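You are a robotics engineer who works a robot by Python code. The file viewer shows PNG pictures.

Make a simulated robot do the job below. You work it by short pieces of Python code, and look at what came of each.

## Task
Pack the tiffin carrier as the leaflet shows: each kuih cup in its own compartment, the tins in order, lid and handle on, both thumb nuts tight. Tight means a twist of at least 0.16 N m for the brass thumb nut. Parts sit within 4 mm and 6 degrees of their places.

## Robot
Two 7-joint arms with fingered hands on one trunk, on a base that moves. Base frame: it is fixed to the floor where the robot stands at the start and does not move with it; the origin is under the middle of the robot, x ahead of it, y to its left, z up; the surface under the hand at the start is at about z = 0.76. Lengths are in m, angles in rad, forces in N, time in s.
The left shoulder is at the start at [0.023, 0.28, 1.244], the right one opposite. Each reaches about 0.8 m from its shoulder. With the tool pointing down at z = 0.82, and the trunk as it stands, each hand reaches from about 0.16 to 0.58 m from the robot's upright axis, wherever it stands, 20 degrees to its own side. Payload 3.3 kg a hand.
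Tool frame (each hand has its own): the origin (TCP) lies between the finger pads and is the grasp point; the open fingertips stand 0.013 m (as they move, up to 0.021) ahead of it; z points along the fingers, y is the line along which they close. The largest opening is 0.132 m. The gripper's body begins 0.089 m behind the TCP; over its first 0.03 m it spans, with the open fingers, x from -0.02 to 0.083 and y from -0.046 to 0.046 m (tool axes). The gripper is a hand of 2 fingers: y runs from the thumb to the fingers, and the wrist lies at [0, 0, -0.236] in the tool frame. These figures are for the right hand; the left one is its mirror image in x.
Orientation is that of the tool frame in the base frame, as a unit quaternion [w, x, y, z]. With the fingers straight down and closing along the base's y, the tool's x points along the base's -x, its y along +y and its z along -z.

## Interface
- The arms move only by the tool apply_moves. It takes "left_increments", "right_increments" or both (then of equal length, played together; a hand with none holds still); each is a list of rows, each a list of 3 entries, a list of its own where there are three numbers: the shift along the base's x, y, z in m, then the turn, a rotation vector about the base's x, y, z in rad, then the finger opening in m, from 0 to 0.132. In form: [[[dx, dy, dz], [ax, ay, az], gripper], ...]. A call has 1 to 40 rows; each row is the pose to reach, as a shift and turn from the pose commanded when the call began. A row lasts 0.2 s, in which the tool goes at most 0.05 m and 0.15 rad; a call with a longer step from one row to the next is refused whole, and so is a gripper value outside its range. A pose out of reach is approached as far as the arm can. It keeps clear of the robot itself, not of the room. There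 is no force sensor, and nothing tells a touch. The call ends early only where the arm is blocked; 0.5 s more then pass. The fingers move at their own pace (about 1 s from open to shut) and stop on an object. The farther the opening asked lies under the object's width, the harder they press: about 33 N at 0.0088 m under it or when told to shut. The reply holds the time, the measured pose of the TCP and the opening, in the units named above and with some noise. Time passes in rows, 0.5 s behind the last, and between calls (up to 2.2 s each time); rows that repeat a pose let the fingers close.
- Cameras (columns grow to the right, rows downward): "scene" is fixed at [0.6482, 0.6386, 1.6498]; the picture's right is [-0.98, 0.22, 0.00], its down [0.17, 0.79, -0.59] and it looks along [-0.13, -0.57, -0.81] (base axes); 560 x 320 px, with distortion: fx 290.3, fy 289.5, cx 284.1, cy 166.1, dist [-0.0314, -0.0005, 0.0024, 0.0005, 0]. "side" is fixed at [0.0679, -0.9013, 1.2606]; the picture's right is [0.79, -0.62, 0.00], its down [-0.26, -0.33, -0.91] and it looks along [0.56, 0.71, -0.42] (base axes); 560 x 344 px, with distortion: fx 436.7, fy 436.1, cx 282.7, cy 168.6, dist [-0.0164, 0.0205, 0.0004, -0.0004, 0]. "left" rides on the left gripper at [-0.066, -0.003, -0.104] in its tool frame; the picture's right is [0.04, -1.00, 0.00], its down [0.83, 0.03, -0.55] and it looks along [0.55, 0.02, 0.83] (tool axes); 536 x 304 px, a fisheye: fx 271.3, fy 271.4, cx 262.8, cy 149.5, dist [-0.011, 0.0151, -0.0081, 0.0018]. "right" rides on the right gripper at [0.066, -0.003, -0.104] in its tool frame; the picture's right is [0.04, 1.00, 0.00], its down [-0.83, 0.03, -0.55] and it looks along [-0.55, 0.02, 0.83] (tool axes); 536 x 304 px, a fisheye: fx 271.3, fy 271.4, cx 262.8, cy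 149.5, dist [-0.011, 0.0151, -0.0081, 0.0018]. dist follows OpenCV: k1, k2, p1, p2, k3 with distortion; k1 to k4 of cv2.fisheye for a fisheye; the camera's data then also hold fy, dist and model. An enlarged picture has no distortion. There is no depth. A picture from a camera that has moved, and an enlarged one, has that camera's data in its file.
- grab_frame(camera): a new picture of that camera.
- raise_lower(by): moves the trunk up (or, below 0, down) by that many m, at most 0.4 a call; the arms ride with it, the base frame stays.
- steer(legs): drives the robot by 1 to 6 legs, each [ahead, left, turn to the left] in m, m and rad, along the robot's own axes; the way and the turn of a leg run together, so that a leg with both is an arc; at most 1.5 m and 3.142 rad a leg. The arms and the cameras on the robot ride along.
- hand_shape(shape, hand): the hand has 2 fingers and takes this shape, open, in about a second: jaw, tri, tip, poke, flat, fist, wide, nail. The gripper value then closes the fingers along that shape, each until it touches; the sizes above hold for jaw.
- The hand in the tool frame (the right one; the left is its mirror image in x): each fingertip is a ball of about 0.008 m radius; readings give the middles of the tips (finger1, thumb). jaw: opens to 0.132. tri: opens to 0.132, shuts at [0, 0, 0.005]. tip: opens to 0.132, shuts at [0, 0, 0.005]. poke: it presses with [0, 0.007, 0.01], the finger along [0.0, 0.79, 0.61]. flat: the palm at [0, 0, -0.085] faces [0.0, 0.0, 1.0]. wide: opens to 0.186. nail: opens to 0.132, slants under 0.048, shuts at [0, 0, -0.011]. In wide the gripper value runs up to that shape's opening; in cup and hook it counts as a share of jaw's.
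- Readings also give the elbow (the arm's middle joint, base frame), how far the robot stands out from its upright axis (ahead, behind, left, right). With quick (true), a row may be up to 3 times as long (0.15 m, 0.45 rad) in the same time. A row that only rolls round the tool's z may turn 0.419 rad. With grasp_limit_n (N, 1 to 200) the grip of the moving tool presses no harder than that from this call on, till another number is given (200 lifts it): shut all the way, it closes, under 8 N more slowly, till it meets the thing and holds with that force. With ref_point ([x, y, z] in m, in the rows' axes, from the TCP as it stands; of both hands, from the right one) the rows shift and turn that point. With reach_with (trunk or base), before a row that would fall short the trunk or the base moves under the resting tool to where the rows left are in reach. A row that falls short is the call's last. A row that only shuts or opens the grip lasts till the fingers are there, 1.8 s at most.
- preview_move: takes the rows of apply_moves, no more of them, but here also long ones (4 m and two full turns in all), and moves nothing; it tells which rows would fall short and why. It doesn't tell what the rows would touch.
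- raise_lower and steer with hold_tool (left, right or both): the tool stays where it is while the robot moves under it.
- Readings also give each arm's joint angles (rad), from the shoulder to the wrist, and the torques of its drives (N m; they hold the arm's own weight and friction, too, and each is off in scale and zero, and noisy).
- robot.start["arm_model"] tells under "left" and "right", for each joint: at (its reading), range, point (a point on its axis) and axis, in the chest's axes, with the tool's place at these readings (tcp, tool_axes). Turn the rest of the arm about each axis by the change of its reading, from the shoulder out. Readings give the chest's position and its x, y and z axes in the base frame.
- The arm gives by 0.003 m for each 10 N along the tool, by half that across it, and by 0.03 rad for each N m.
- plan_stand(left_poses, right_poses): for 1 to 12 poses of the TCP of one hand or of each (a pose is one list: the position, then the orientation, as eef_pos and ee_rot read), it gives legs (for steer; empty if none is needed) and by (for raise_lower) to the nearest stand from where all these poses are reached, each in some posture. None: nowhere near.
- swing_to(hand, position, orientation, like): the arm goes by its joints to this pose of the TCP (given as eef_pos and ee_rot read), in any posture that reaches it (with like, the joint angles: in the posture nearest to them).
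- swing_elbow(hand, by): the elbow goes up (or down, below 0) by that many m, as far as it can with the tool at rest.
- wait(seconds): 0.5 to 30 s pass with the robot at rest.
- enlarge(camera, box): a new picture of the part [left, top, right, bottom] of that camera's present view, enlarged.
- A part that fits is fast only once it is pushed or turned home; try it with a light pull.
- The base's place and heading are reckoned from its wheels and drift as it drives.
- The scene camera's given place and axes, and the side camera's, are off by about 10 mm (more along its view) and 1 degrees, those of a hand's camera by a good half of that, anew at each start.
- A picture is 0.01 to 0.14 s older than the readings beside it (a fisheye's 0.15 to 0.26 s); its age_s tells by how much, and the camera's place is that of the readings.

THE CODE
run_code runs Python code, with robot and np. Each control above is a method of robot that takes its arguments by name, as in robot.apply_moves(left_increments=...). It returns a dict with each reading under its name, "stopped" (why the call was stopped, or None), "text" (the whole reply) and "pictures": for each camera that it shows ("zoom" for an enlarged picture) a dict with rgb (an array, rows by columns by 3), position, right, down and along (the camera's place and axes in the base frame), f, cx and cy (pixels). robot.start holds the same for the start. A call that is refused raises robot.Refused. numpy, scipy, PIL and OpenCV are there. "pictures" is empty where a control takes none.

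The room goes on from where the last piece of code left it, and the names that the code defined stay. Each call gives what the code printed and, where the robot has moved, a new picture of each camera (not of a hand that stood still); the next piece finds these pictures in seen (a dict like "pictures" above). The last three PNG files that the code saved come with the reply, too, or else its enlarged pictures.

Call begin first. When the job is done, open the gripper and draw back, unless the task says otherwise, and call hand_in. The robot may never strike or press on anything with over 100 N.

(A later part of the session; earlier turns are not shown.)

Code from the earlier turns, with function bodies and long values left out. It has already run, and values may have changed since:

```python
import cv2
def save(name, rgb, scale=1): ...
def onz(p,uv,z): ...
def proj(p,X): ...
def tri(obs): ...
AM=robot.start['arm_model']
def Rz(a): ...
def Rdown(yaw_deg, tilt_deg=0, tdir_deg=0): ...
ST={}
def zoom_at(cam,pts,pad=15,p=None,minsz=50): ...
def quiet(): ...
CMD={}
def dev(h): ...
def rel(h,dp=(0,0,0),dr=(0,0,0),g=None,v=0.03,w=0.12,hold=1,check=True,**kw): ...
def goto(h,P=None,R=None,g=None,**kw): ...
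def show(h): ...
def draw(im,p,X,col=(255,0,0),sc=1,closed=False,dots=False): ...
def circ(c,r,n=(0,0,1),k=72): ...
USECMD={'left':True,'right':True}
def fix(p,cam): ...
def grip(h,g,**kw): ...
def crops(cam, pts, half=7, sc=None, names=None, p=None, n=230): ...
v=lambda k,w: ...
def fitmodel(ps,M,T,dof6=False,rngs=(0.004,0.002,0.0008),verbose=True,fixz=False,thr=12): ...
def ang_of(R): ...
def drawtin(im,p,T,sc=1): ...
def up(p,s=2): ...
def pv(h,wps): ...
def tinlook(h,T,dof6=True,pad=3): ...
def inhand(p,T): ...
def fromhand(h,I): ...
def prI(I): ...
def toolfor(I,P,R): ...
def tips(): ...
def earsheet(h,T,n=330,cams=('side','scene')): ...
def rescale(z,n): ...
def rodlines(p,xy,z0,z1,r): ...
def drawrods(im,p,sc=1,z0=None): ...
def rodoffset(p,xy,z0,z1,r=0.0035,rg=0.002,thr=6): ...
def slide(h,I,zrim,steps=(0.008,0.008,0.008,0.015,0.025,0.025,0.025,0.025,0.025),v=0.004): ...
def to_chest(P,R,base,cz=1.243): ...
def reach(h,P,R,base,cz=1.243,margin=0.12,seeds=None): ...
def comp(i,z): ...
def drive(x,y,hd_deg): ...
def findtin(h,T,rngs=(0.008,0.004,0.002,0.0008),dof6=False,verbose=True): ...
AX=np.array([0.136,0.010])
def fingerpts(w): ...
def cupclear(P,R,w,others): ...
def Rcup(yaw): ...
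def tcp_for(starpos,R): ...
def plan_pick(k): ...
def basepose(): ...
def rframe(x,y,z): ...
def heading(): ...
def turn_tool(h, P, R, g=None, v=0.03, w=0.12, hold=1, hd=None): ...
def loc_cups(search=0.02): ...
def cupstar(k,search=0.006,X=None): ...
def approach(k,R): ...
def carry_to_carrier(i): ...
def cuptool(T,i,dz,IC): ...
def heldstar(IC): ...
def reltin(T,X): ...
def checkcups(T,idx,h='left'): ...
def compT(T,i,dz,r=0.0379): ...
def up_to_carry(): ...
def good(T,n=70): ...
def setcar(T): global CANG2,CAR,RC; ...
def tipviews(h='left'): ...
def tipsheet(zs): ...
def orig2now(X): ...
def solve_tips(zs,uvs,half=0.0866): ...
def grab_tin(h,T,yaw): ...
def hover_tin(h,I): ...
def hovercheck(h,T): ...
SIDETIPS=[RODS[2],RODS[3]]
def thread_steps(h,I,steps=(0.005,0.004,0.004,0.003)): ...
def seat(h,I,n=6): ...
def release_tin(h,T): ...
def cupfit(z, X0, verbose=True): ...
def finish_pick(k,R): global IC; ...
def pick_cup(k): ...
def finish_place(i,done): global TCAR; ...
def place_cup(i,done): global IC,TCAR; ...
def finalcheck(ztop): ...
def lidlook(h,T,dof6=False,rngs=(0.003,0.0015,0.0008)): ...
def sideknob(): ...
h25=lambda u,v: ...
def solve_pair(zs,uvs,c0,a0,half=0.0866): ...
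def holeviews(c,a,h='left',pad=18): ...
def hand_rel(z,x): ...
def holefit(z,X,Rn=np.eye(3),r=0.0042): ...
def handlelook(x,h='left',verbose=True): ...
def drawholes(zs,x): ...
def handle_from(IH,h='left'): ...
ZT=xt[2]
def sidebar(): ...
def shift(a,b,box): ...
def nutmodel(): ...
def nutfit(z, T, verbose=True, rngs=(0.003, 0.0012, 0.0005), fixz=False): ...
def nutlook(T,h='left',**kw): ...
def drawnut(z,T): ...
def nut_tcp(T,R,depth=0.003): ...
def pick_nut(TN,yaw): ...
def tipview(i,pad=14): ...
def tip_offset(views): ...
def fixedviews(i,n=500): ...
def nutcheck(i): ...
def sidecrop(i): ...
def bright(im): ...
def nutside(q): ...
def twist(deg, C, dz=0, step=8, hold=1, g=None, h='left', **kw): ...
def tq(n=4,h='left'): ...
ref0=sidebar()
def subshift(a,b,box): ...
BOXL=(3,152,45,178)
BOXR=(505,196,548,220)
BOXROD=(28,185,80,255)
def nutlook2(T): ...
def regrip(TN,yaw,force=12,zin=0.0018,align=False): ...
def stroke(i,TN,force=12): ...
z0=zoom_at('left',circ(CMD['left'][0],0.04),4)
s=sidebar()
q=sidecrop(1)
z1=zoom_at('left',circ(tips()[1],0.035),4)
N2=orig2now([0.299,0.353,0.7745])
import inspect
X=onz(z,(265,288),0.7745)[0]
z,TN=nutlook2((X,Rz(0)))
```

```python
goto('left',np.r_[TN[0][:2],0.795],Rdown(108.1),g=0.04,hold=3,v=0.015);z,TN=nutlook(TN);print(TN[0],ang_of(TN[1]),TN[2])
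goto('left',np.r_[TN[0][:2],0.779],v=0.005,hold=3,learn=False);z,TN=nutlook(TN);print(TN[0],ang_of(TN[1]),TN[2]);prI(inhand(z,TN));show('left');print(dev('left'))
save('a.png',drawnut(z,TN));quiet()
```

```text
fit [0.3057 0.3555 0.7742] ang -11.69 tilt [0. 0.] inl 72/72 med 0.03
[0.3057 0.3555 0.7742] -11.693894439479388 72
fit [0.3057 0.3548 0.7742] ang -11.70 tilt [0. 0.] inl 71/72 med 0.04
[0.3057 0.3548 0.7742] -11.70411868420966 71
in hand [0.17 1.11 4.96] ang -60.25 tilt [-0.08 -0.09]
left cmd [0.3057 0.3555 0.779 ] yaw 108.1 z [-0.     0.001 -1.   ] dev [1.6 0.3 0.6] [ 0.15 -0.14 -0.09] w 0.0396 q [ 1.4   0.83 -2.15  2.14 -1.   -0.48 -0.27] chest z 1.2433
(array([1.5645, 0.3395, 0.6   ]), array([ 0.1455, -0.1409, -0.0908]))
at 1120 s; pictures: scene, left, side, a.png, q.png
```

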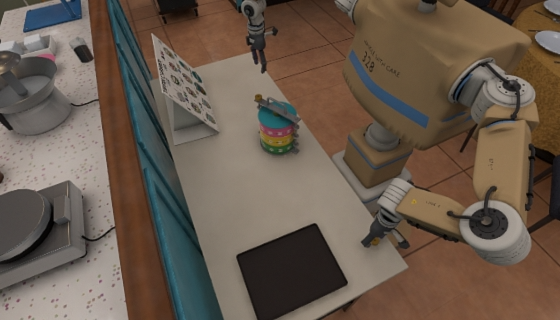

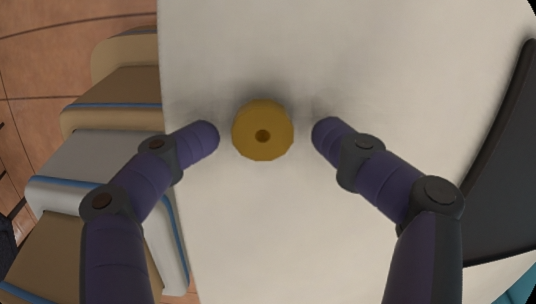

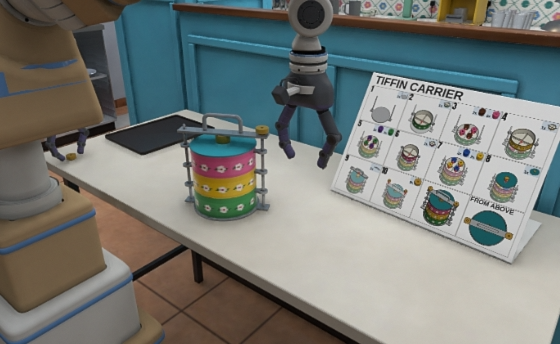

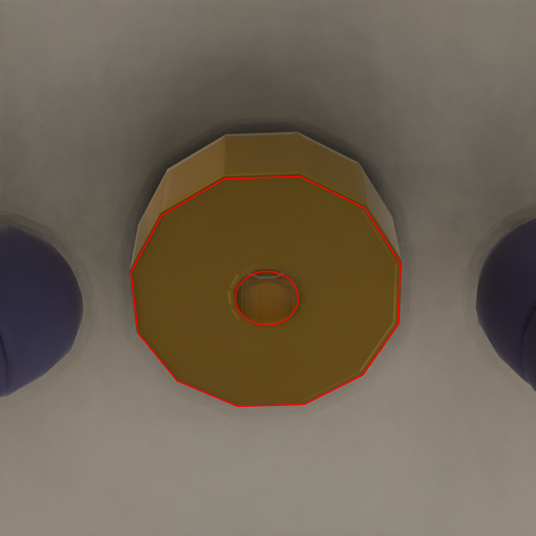

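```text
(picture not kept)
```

```python
e=TN[0]+[0,0,0.002]-z['T'][0];print(e*1000)
rel('left',e,hold=3);z,TN=nutlook(TN);prI(inhand(z,TN));ims=[drawnut(z,TN)]
grip('left',0.016,grasp_limit_n=12);grip('left',0.016);print(ST['left_gripper_width'],ST['left_fingertips'])
z,TN=nutlook(TN);IN=inhand(z,TN);prI(IN)
rel('left',[0,0,0.02],v=0.005,hold=3);z,TN=nutlook(fromhand('left',IN));IN=inhand(z,TN);prI(IN);ims.append(drawnut(z,TN))
save('a.png',np.hstack(ims)[80:456]);quiet()
```

```text
[-0.9982 -0.4927 -2.9652]
fit [0.3057 0.3553 0.7741] ang -11.56 tilt [0. 0.] inl 71/72 med 0.04
in hand [0.43 0.2  2.06] ang -60.41 tilt [-0.08 -0.1 ]
0.024 [[0.0003, 0.0176, 0.0038], [-0.0002, -0.0189, 0.0043]]
fit [0.3063 0.3555 0.7746] ang -14.97 tilt [0. 0.] inl 55/59 med 0.01
in hand [ 0.45 -0.37  1.48] ang -56.99 tilt [-0.08 -0.1 ]
fit [0.3061 0.3548 0.7948] ang -14.95 tilt [0.08 0.06] inl 57/59 med 0.01
in hand [ 0.42 -0.34  1.52] ang -57.02 tilt [-0.09 -0.2 ]
at 1124 s; pictures: scene, left, side, a.png, q.png
```

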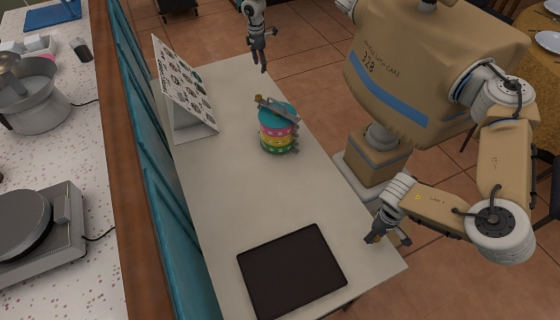

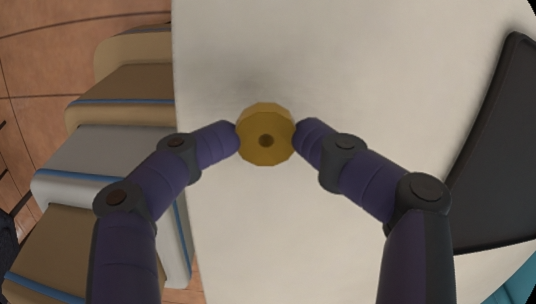

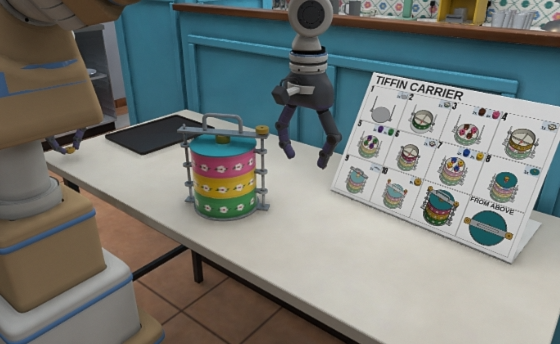

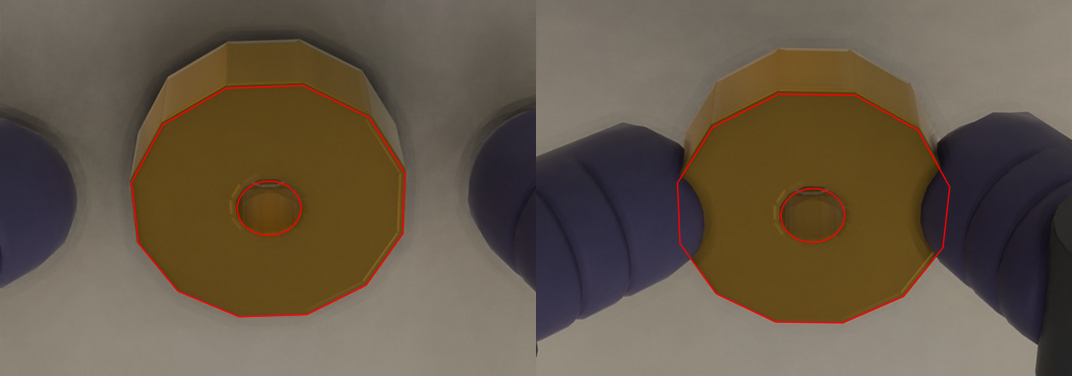

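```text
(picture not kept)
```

```python
goto('left',np.r_[CMD['left'][0][:2],1.03],v=0.03)
goto('left',rframe(0.30,0.24,1.03),Rdown(heading()+135),v=0.02,w=0.1)
show('left');show('right')
drive(*AX,-40)
show('left');show('right')
z,TN=nutlook(fromhand('left',IN));prI(inhand(z,TN));quiet()
```

```text
Traceback (most recent call last):
  File "code122", line 1, in <module>
    goto('left',np.r_[CMD['left'][0][:2],1.03],v=0.03)
    ~~~~^^^^^^^^^^^^^^^^^^^^^^^^^^^^^^^^^^^^^^^^^^^^^^
  File "code19", line 43, in goto
    return rel(h,dp,dr,g,**kw)
  File "code19", line 37, in rel
    return play(h,rows,check and (np.linalg.norm(dp)>0.012 or np.linalg.norm(dr)>0.05),**kw)
  File "code19", line 17, in play
    if 'every row is in reach' not in t: raise RuntimeError('preview: '+t)
                                         ^^^^^^^^^^^^^^^^^^^^^^^^^^^^^^^^^
RuntimeError: preview: left hand would fall short: row 5, 6, 7, 8, 9 (row 5: joint 3, 4 at its end (1 is at the shoulder); short by 0.01 m and 0.0 rad; the last pose is in reach with the trunk moved by -0.1 m; with reach_with the robot looks for a place from which the rows are in reach)
left fingertips at the last pose, as now bent (base frame): [[0.289, 0.35, 1.026], [0.324, 0.361, 1.026]]
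at 1124 s; pictures: scene, side
```

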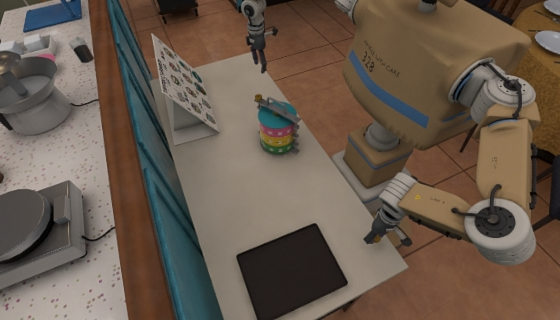

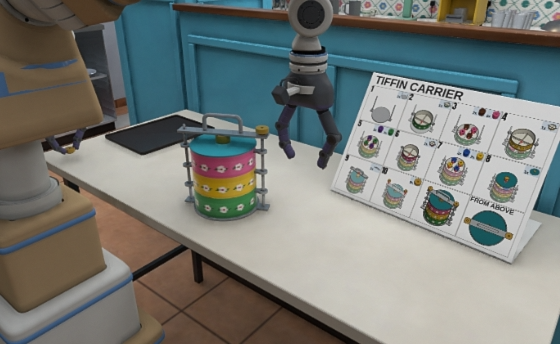

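```python
goto('left',np.r_[CMD['left'][0][:2],0.85],v=0.03)
P1=rframe(0.38,0.24,0.88);P2=rframe(0.38,0.24,1.03);R1=Rdown(heading()+120)
print(pv('left',[(P1,R1),(P2,R1)]))
print(P1,P2)
for yaw in (67,95,125,155,187):
    print(yaw,[reach('left',np.r_[tips()[0][:2],zz_],Rdown(yaw),(AX[0],AX[1],np.radians(-40)),1.2433) for zz_ in (0.955,1.0)])
```

```text
every row is in reach
[0.4592 0.32   0.88  ] [0.4592 0.32   1.03  ]
67 [array([ 1.8095,  0.2992, -1.7699,  2.1237, -1.3461,  0.1132,  0.5419]), array([ 1.9445,  0.3141, -1.7295,  2.1463, -1.3445,  0.2613,  0.5605])]
95 [array([ 1.8095,  0.2992, -1.7699,  2.1237, -1.3461,  0.1132,  1.0305]), array([ 1.9439,  0.3138, -1.7285,  2.1466, -1.3456,  0.2609,  1.05  ])]
125 [array([ 1.8093,  0.2994, -1.7698,  2.1234, -1.3461,  0.1134,  1.5535]), array([ 1.9434,  0.314 , -1.7281,  2.1462, -1.3461,  0.261 ,  1.5729])]
155 [array([ 1.8092,  0.2997, -1.7698,  2.1231, -1.3461,  0.1135,  2.0764]), array([ 1.9433,  0.3142, -1.7281,  2.1459, -1.3461,  0.2611,  2.0959])]
187 [array([ 1.8092,  0.2997, -1.7698,  2.1233, -1.3461,  0.1135,  2.6352]), array([ 1.9434,  0.3141, -1.7281,  2.1462, -1.3461,  0.261 ,  2.6548])]
at 1125 s; pictures: scene, left, side
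```

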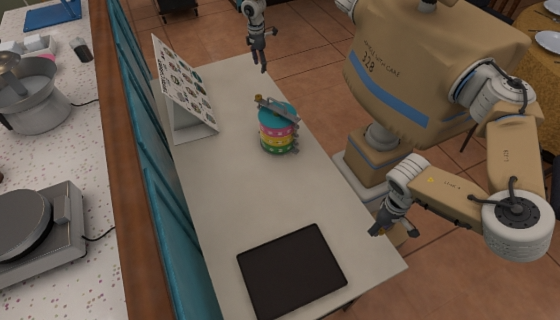

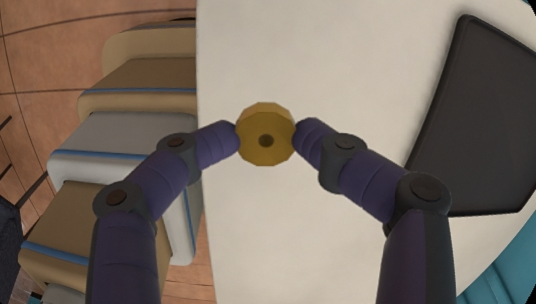

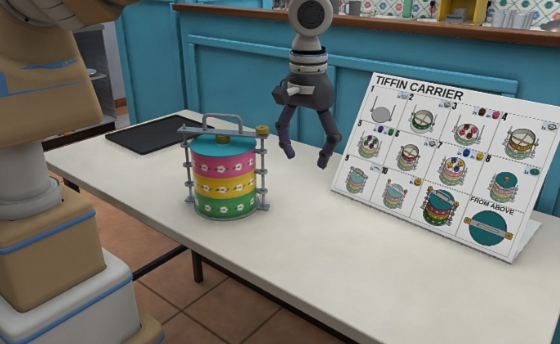

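```python
goto('left',P1,R1,v=0.025);goto('left',P2,R1,v=0.03);show('left');show('right')
print(np.round(AM['left']['range'],2) if 'range' in AM['left'] else AM['left'].keys())
Cc=np.array([0.508,-0.140]);RODN=[np.array([0.454,-0.073]),np.array([0.563,-0.207])]
for bx,by,hd in [(0.136,0.010,-40),(0.11,0.02,-38),(0.11,0.02,-32),(0.11,0.02,-26),(0.12,-0.03,-26),(0.12,-0.03,-20)]:
    b=(bx,by,np.radians(hd));out=[]
    for i in (0,1):
        for yaw in (67,187):
            q=reach('left',np.r_[RODN[i],0.96],Rdown(yaw),b,1.2433)
            out.append(None if q is None else q[[1,2,3,4,5,6]].round(2).tolist())
    print((bx,by,hd),out)
quiet()
```

```text
left cmd [0.4592 0.3201 1.0298] yaw 132.4 z [ 0.001  0.    -1.   ] dev [ 0.2  0.8 -1.5] [ 0.01 -0.22 -0.07] w 0.0239 q [ 2.15  0.52 -2.05  1.9  -1.24  0.4   0.28] chest z 1.2463
right cmd [ 0.5268 -0.3825  0.9584] yaw 12.5 z [-0.004 -0.    -1.   ] dev [ 0.1  0.  -0.1] [0. 0. 0.] w 0.0491 q [ 2.26  1.28 -2.32  2.01 -1.41  0.12  0.67] chest z 1.2463
[[-1.15  2.97]
 [-0.4   2.57]
 [-2.57  2.57]
 [ 0.03  2.51]
 [-1.47  1.47]
 [-2.01  2.01]
 [-3.    3.  ]]
(0.136, 0.01, -40) [[0.3, -1.77, 2.12, -1.35, 0.13, 0.54], [0.3, -1.77, 2.12, -1.35, 0.13, 2.64], [-0.05, -1.96, 0.99, -1.35, 0.39, -0.23], [-0.05, -1.96, 0.99, -1.35, 0.39, 1.86]]
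(0.11, 0.02, -38) [[0.29, -1.79, 1.97, -1.35, 0.15, 0.37], [0.29, -1.79, 1.97, -1.35, 0.15, 2.46], [-0.28, -2.23, 0.53, -1.32, 0.68, -0.46], [-0.27, -2.23, 0.54, -1.32, 0.68, 1.63]]
(0.11, 0.02, -32) [[0.16, -1.78, 1.82, -1.35, 0.18, 0.24], [0.16, -1.78, 1.82, -1.35, 0.18, 2.33], None, None]
(0.11, 0.02, -26) [[0.04, -1.78, 1.66, -1.35, 0.2, 0.1], [0.04, -1.78, 1.66, -1.35, 0.2, 2.2], None, None]
(0.12, -0.03, -26) [[0.18, -1.77, 1.94, -1.35, 0.16, 0.23], [0.19, -1.77, 1.94, -1.35, 0.16, 2.32], None, None]
(0.12, -0.03, -20) [[0.07, -1.77, 1.79, -1.35, 0.18, 0.1], [0.07, -1.77, 1.79, -1.35, 0.18, 2.19], None, None]
at 1129 s; pictures: scene, left, side, q.png
```

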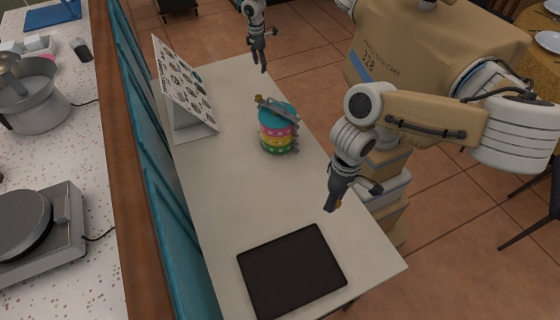

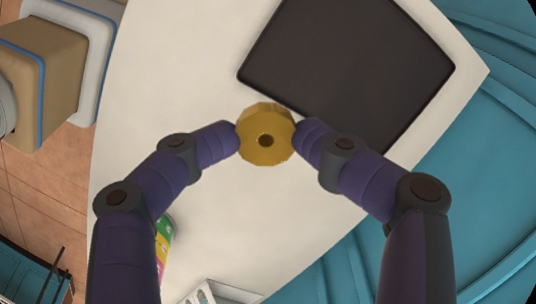

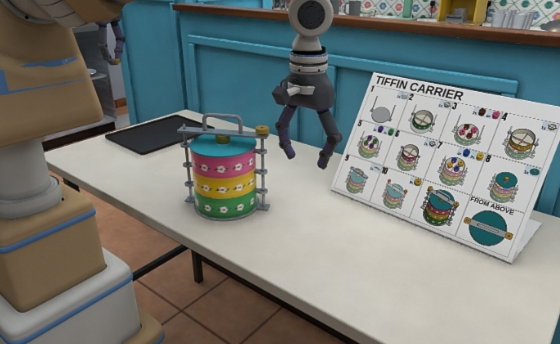

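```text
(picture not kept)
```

```python
drive(*AX,-40);show('left');show('right')
z,TN=nutlook(fromhand('left',IN));IN=inhand(z,TN);prI(IN)
t0=tips()[0];print(t0)
goto('left',np.r_[t0[:2]+[0.02,0.02],1.03],Rdown(95),v=0.02)
goto('left',np.r_[t0[:2],0.99],v=0.01,hold=3);show('left')
za,Ta=nutlook(fromhand('left',IN));za=tipview(0,pad=20);save('a.png',za['rgb'])
```

```text
base [0.1352, 0.0166, -0.718] [0.44, 0.309, 0.469, 0.625]
left cmd [ 0.5764 -0.0578  1.0279] yaw 79.0 z [ 0.004 -0.002 -1.   ] dev [0. 0. 0.] [0. 0. 0.] w 0.024 q [ 2.15  0.52 -2.05  1.9  -1.24  0.4   0.28] chest z 1.2455
right cmd [ 0.0519 -0.5308  0.9589] yaw -40.9 z [-0.001  0.003 -1.   ] dev [0. 0. 0.] [0. 0. 0.] w 0.0491 q [ 2.26  1.28 -2.32  2.02 -1.41  0.12  0.67] chest z 1.2455
fit [ 0.5767 -0.0588  1.026 ] ang -44.91 tilt [-0.02  0.15] inl 56/59 med 0.05
in hand [ 0.7  -0.59  1.95] ang -56.14 tilt [-0.06 -0.18]
[ 0.4542 -0.072   0.9484]
left cmd [ 0.4541 -0.0719  0.9899] yaw 95.0 z [ 0.001 -0.001 -1.   ] dev [-0.3  0.  -0.2] [-0.03  0.13 -0.07] w 0.024 q [ 2.03  0.3  -1.9   2.18 -1.18  0.24  1.09] chest z 1.2459
fit [ 0.4547 -0.0725  0.9882] ang -28.90 tilt [0.12 0.13] inl 56/58 med 0.04
at 1136 s; pictures: scene, right, left, side, a.png
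```

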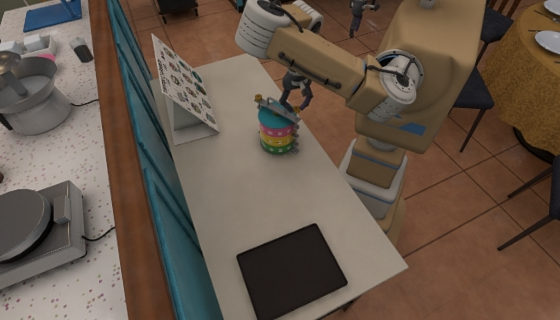

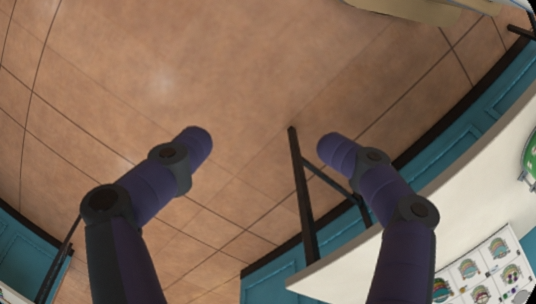

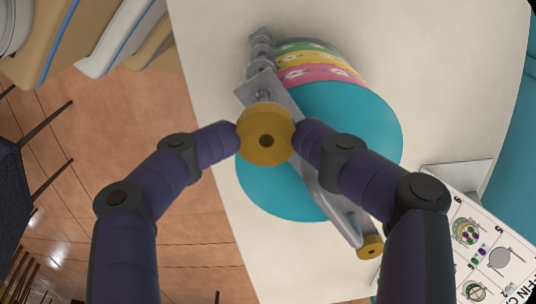

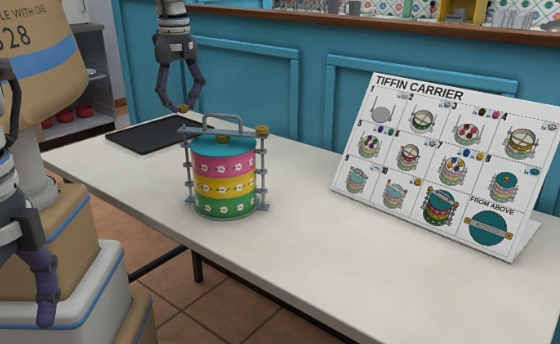

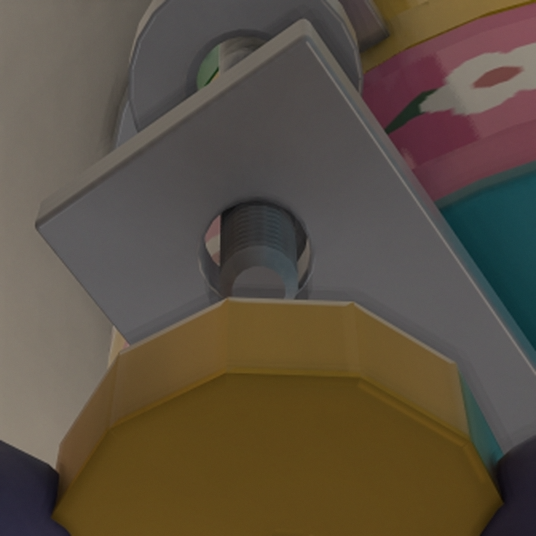

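```python
rel('left',[0,0,0.010],v=0.005,hold=3,learn=False)
_,Ta=nutlook(fromhand('left',IN));za=tipview(0,pad=14)
twist(90,Ta[0],step=10,hold=3)
_,Tb=nutlook(fromhand('left',IN));zb=tipview(0,pad=14)
ims=[]
for zz,T in((za,Ta),(zb,Tb)):
    im=bright(zz['rgb']) if False else (255*(zz['rgb']/255.)**0.7).astype(np.uint8)
    draw(im,zz,circ(np.r_[T[0][:2],ZT],0.002));ims.append(im);print(proj(zz,np.r_[T[0][:2],ZT]))
save('a.png',np.hstack(ims));show('left')
```

```text
fit [ 0.4555 -0.0733  0.9978] ang -28.92 tilt [0.12 0.13] inl 56/58 med 0.04
fit [ 0.4548 -0.0745  0.998 ] ang 61.00 tilt [-0.13  0.12] inl 57/58 med 0.03
[[287.5218 303.0195]]
[[235.255  295.4724]]
left cmd [ 0.4542 -0.0747  0.9999] yaw -175.0 z [ 0.001  0.001 -1.   ] dev [ 0.2 -0.9 -0.4] [-0.18  0.28 -0.2 ] w 0.024 q [ 2.04  0.31 -1.86  2.16 -1.2   0.27  2.65] chest z 1.2455
at 1140 s; pictures: scene, left, side, a.png
```

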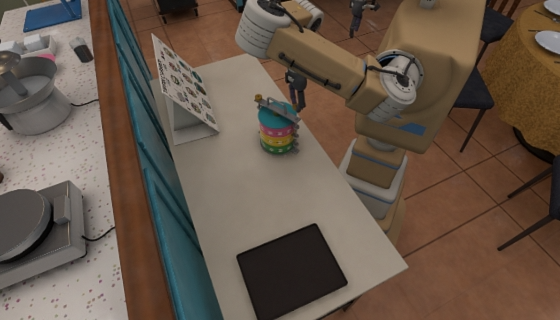

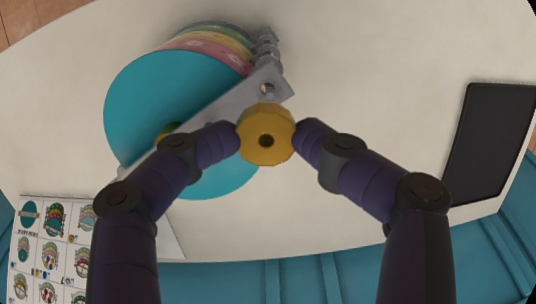

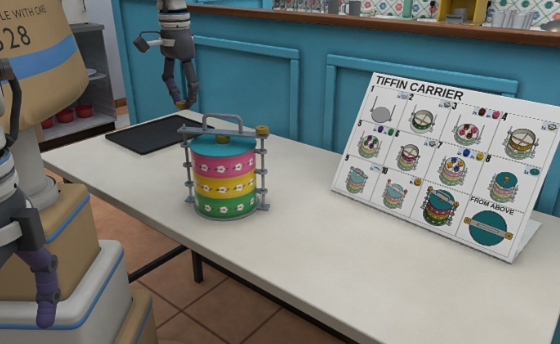

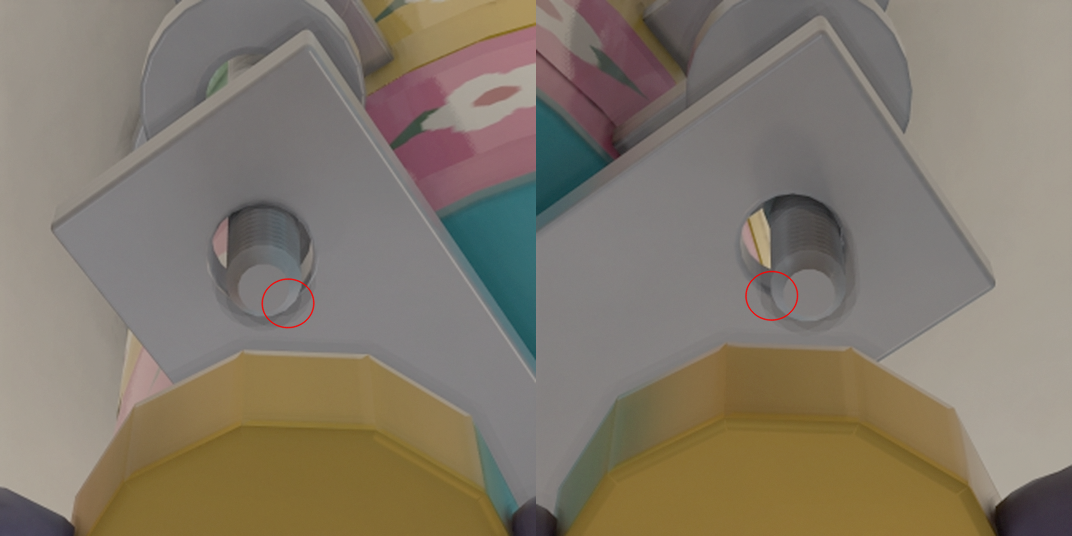

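```python
Xa=onz(za,(264.5,290.5),ZT)[0];Xb=onz(zb,(273.5,295),ZT)[0];print(Xa,Xb,Ta[0],Tb[0]);print(tri([(za,(264.5,290.5)),(zb,(273.5,295))]))
e=tip_offset([(za,(264.5,290.5),Ta),(zb,(273.5,295),Tb)])
print(za['T'][0],zb['T'][0]);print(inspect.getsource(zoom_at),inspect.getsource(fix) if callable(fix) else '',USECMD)
quiet()
```

```text
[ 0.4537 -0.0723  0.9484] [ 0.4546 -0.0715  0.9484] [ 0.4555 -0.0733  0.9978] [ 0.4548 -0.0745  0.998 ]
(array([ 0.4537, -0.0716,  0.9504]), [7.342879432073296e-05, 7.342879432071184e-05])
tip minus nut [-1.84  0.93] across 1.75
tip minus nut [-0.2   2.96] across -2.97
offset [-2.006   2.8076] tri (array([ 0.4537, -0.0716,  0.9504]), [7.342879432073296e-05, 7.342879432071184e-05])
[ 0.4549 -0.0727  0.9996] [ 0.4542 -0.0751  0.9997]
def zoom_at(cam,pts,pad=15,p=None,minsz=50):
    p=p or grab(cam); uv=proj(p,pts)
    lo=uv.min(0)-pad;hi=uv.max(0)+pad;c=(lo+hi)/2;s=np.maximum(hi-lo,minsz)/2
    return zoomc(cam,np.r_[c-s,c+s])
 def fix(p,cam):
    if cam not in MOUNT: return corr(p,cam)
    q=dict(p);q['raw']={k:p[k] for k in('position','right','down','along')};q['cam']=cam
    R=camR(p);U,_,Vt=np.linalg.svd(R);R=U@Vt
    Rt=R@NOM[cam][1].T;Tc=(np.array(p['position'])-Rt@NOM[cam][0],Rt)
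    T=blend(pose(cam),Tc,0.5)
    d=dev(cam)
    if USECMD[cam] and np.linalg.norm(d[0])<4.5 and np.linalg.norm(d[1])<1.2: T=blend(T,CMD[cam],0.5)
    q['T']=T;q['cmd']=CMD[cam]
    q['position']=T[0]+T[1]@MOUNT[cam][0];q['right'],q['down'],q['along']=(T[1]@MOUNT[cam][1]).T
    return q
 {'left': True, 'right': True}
at 1140 s; pictures: q.png
```

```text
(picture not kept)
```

```python
rel('left',[-0.0013,0.0029,0],hold=3)
_,Tb=nutlook(fromhand('left',IN));zb=tipview(0,pad=14);qb=sidecrop(0)
twist(-90,Tb[0],step=10,hold=3)
_,Ta=nutlook(fromhand('left',IN));za=tipview(0,pad=14)
ims=[]
for zz,T in((za,Ta),(zb,Tb)):
    im=(255*(zz['rgb']/255.)**0.7).astype(np.uint8)
    draw(im,zz,circ(np.r_[T[0][:2],ZT+0.001],0.002));ims.append(im);print(proj(zz,np.r_[T[0][:2],ZT+0.001]))
save('a.png',np.hstack(ims));show('left')
```

```text
fit [ 0.4533 -0.0719  0.9981] ang 61.00 tilt [-0.13  0.12] inl 57/58 med 0.03
fit [ 0.4548 -0.0723  0.9983] ang -28.88 tilt [0.12 0.13] inl 56/58 med 0.04
[[271.7066 298.6246]]
[[272.7984 283.9535]]
left cmd [ 0.4534 -0.0715  0.9999] yaw 95.0 z [ 0.001 -0.001 -1.   ] dev [ 0.6 -0.8  1.4] [ 0.14 -0.02  0.09] w 0.024 q [ 2.1   0.3  -1.93  2.18 -1.13  0.29  1.1 ] chest z 1.2452
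at 1143 s; pictures: scene, left, side, a.png
```

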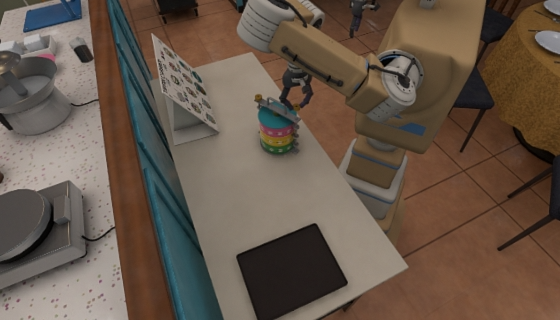

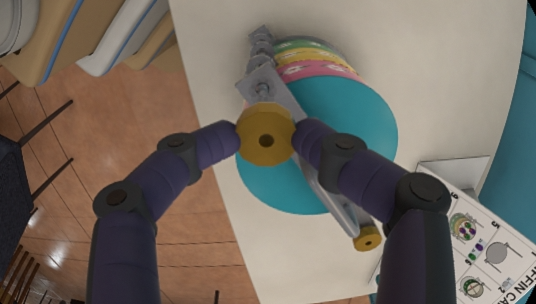

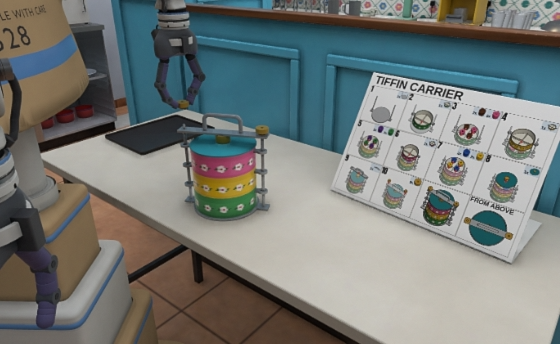

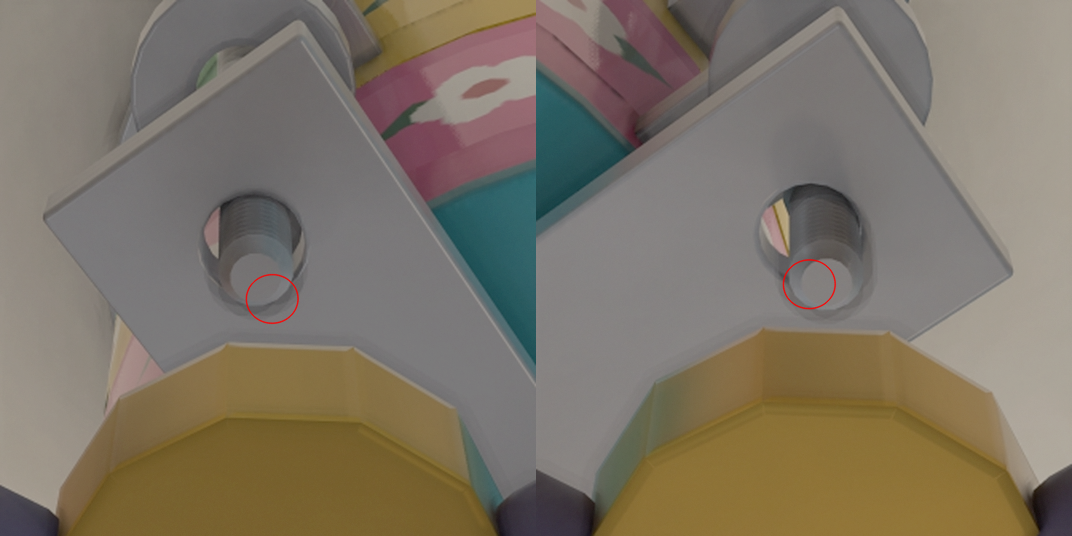

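```python
twist(90,Ta[0],step=10,hold=3)
_,Tb=nutlook(fromhand('left',IN));zb=tipview(0,pad=14)
imb=(255*(zb['rgb']/255.)**0.7).astype(np.uint8);draw(imb,zb,circ(np.r_[Tb[0][:2],ZT+0.001],0.002));print(proj(zb,np.r_[Tb[0][:2],ZT+0.001]))
e=np.array([0.4535,-0.0707])-Tb[0][:2];print(e*1000)
rel('left',np.r_[e,0],hold=3)
_,Tb=nutlook(fromhand('left',IN));zb=tipview(0,pad=14)
im=(255*(zb['rgb']/255.)**0.7).astype(np.uint8);draw(im,zb,circ(np.r_[Tb[0][:2],ZT+0.001],0.002));print(proj(zb,np.r_[Tb[0][:2],ZT+0.001]))
save('b.png',np.hstack([imb,im]))
rel('left',[0,0,0.969-CMD['left'][0][2]],v=0.005,hold=3,learn=False);TN=nutcheck(0);show('left')
```

```text
fit [ 0.455  -0.0734  0.9983] ang 60.95 tilt [-0.13  0.12] inl 57/58 med 0.03
[[248.9481 305.2751]]
[-1.4768  2.7463]
fit [ 0.4528 -0.071   0.999 ] ang 60.88 tilt [-0.13  0.12] inl 57/58 med 0.03
[[279.659  278.5708]]
fit [ 0.4532 -0.0708  0.9676] ang 60.70 tilt [-0.13  0.12] inl 56/59 med 0.03
left cmd [ 0.4525 -0.0709  0.969 ] yaw -175.0 z [ 0.001  0.001 -1.   ] dev [ 0.9 -1.   0.5] [ 0.06 -0.06 -0.2 ] w 0.024 q [ 1.96  0.29 -1.91  2.17 -1.18  0.18  2.65] chest z 1.2458
at 1149 s; pictures: scene, left, side, b.png, a.png
```

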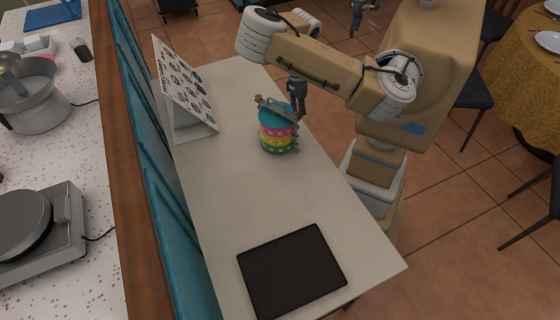

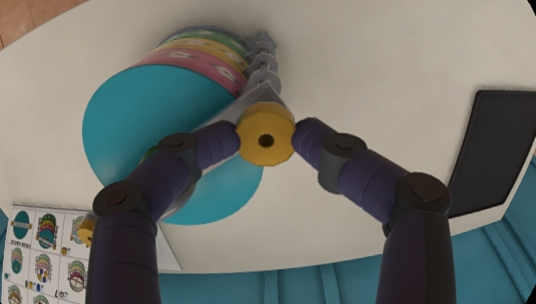

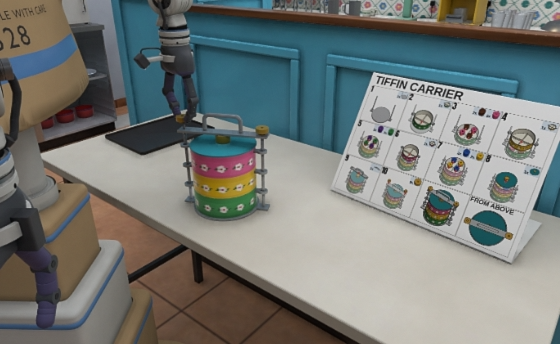

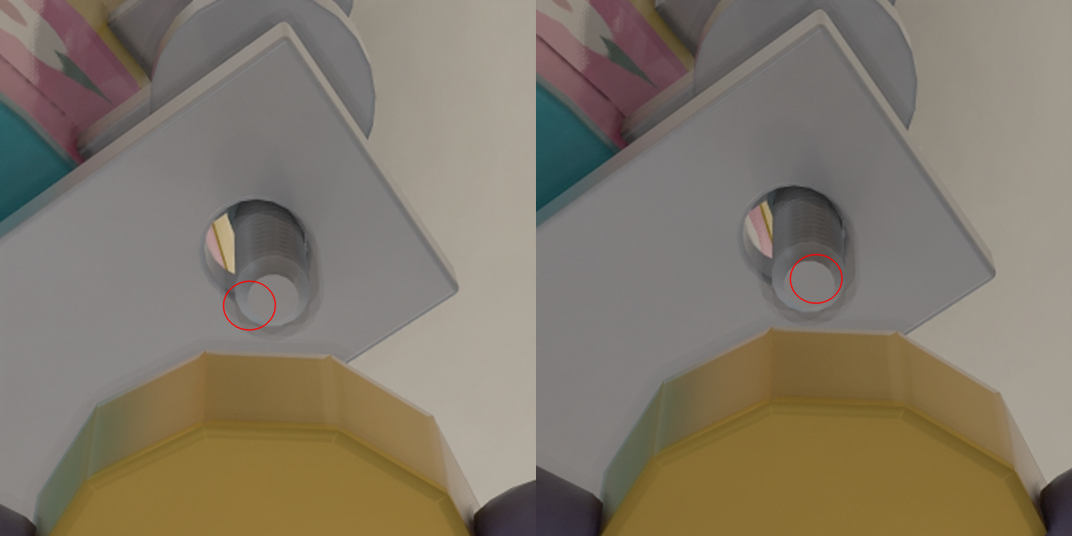

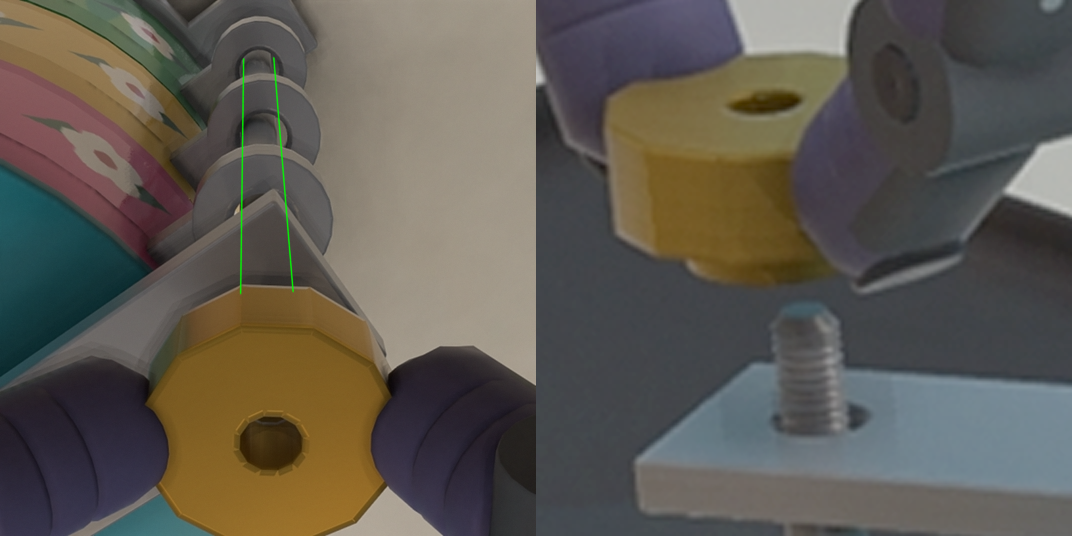

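```python
rel('left',[0.0017,-0.0001,-0.002],hold=3,learn=False);TN=nutcheck(0);show('left')
```

```text
fit [ 0.4547 -0.0707  0.9653] ang 60.61 tilt [-0.13  0.12] inl 55/58 med 0.03
left cmd [ 0.4542 -0.071   0.967 ] yaw -175.0 z [ 0.001  0.001 -1.   ] dev [-0.4 -0.6 -0.2] [ 0.06 -0.06 -0.2 ] w 0.024 q [ 1.96  0.29 -1.91  2.16 -1.18  0.17  2.64] chest z 1.2458
at 1150 s; pictures: scene, side, a.png
```

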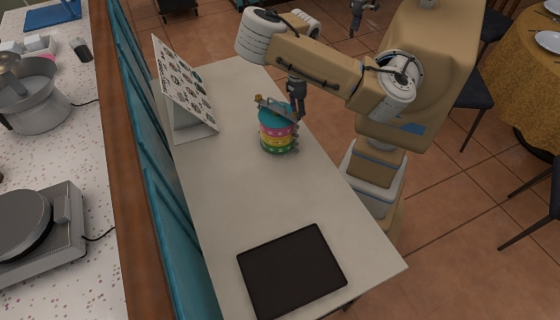

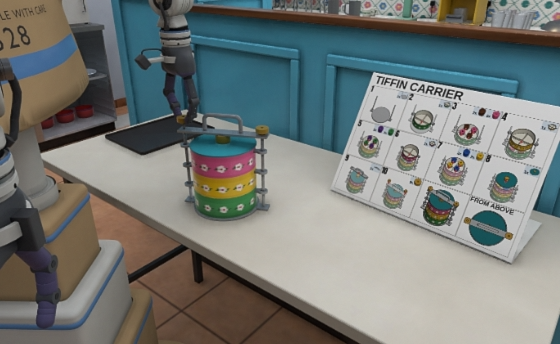

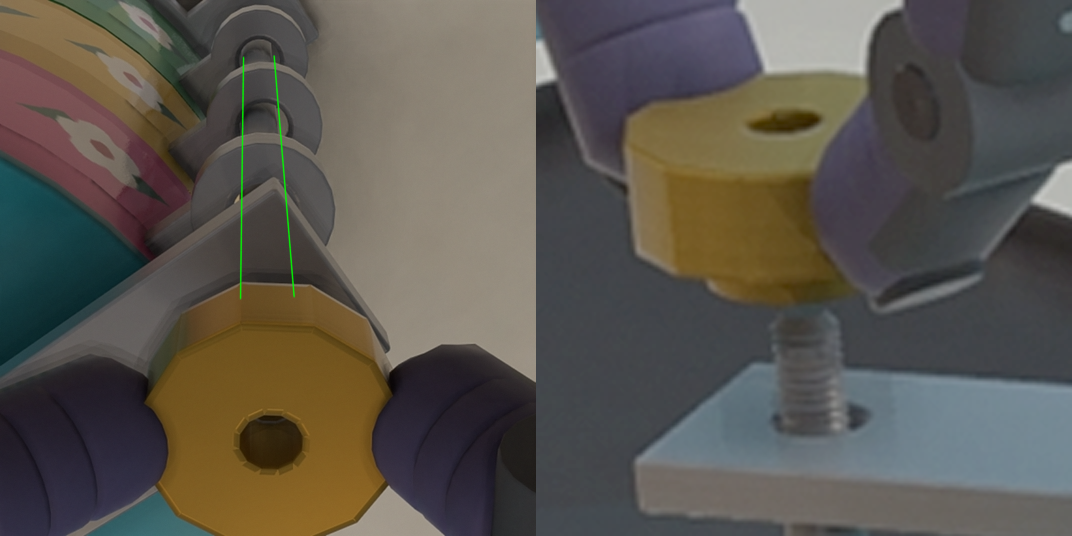

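```python
ims=[];ref0=sidebar()
for k in range(7):
    rel('left',[0,0,-0.001],hold=2,learn=False)
    q=sidecrop(0);ims.append((255*(q['rgb']/255.)**0.7).astype(np.uint8))
    print('%.4f'%CMD['left'][0][2],dev('left')[0].round(1),nutside(q))
z,TN=nutlook(fromhand('left',IN));prI(inhand(z,TN))
save('a.png',np.vstack([np.hstack(ims[:4]),np.hstack(ims[3:])]))
```

```text
0.9660 [ 0.3 -1.3 -0.5] (np.int64(120), 53.63)
0.9650 [ 0.3 -1.3  0.4] (np.int64(121), 54.26)
0.9640 [ 0.3 -1.4  0.4] (np.int64(123), 61.66)
0.9630 [ 0.2 -0.7  0.1] (np.int64(122), 70.78)
0.9620 [ 0.3 -0.9  0.2] (np.int64(124), 70.41)
0.9610 [ 0.6 -1.4  0.5] (np.int64(123), 78.66)
0.9600 [ 0.7 -0.6  0.8] (np.int64(125), 84.35)
fit [ 0.4549 -0.071   0.9581] ang 60.52 tilt [-0.13  0.12] inl 54/58 med 0.06
in hand [ 0.56 -0.48  2.02] ang -55.59 tilt [-0.09 -0.24]
at 1155 s; pictures: scene, left, side, a.png
```

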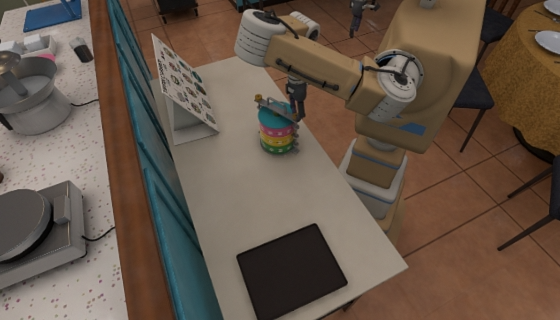

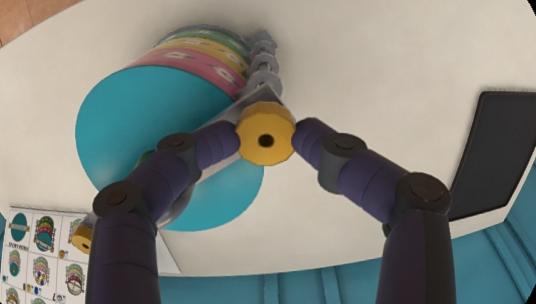

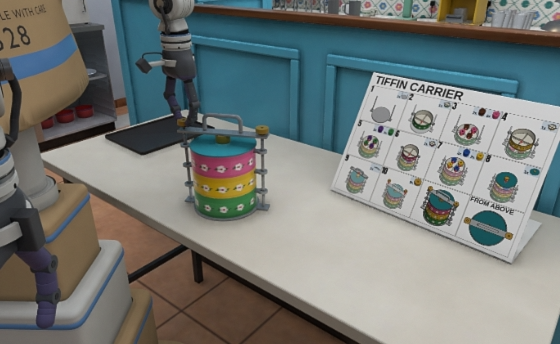

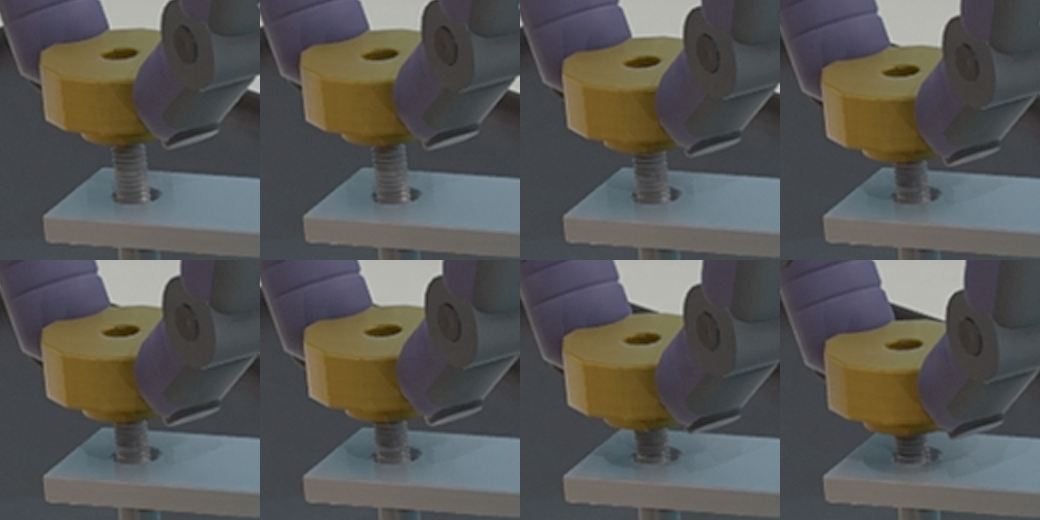

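```python
ims=[]
for k in range(3):
    rel('left',[0,0,-0.0008],hold=2,learn=False)
    q=sidecrop(0);ims.append((255*(q['rgb']/255.)**0.7).astype(np.uint8))
    print('%.4f'%CMD['left'][0][2],dev('left')[0].round(1),nutside(q))
z,TN=nutlook(fromhand('left',IN));prI(inhand(z,TN));print(tq())
save('a.png',np.hstack(ims))
```

```text
0.9592 [ 1.  -1.   1.4] (np.int64(127), 85.59)
0.9584 [-0.5 -1.2  0.6] (np.int64(124), 90.34)
0.9576 [-0.5 -1.1  1. ] (np.int64(124), 90.38)
fit [ 0.4543 -0.0712  0.9566] ang 61.03 tilt [-0.13  0.12] inl 56/58 med 0.04
in hand [ 0.18 -0.55  1.44] ang -56.11 tilt [-0.11 -0.21]
-0.145
at 1158 s; pictures: scene, side, a.png
```

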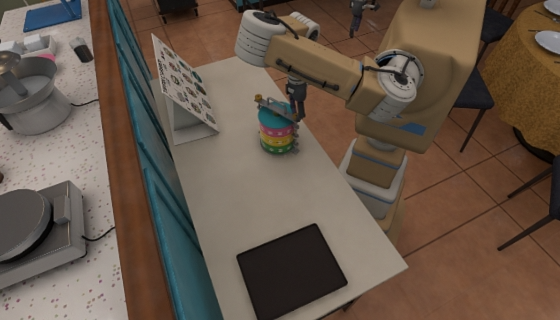

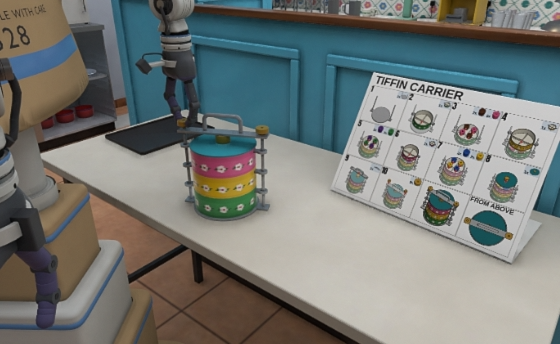

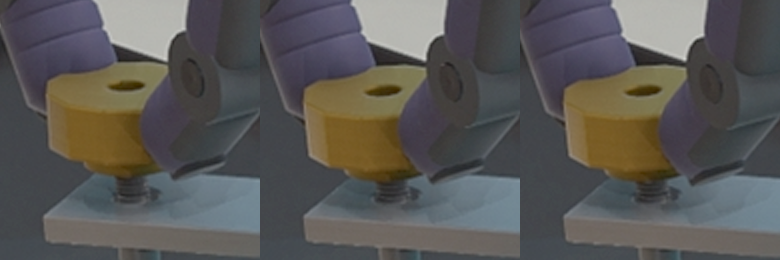

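```python
IN=inhand(z,TN);C=fromhand('left',IN)[0];ref0=sidebar();ims=[]
for k in range(3):
    twist(-39.3,C,dz=-0.00011,step=8,hold=2)
    q=sidecrop(0);ims.append((255*(q['rgb']/255.)**0.7).astype(np.uint8));s=sidebar()
    print(dev('left')[0].round(1),nutside(q),ST['left_joint torques'][6],subshift(ref0,s,BOXR),subshift(ref0,s,BOXROD))
z,TN=nutlook2(fromhand('left',IN));prI(inhand(z,TN));show('left');print(BOXL,BOXR,BOXROD)
save('a.png',np.hstack(ims));save('b.png',s['rgb'])
```

```text
code111:8: RuntimeWarning: invalid value encountered in scalar divide
  v,u=np.unravel_index(s.argmax(),s.shape);dv_=(s[v-1,u]-s[v+1,u])/(2*(s[v-1,u]-2*s[v,u]+s[v+1,u]))
[-0.  -1.4  0.2] (np.int64(0), nan) -0.09 [-0.03  0.01] [-0.02 -0.01]
[ 0.3 -1.6 -0.1] (np.int64(124), 91.46) -0.1 [-0.03 -0.  ] [ 0.01 -0.02]
[ 0.8 -2.   0.2] (np.int64(123), 92.06) -0.17 [-0.04 -0.  ] [ 0.05 -0.04]
in hand [ 1.03 -0.04  1.33] ang -56.28 tilt [0.18 0.06]
left cmd [ 0.4539 -0.0701  0.9573] yaw 67.1 z [ 0.    -0.001 -1.   ] dev [ 0.8 -2.   0.2] [-0.12  0.31 -0.37] w 0.0234 q [ 2.02  0.27 -2.02  2.17 -1.06  0.16  0.59] chest z 1.2445
(3, 152, 45, 178) (505, 196, 548, 220) (28, 185, 80, 255)
at 1163 s; pictures: scene, left, side, a.png, b.png
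```

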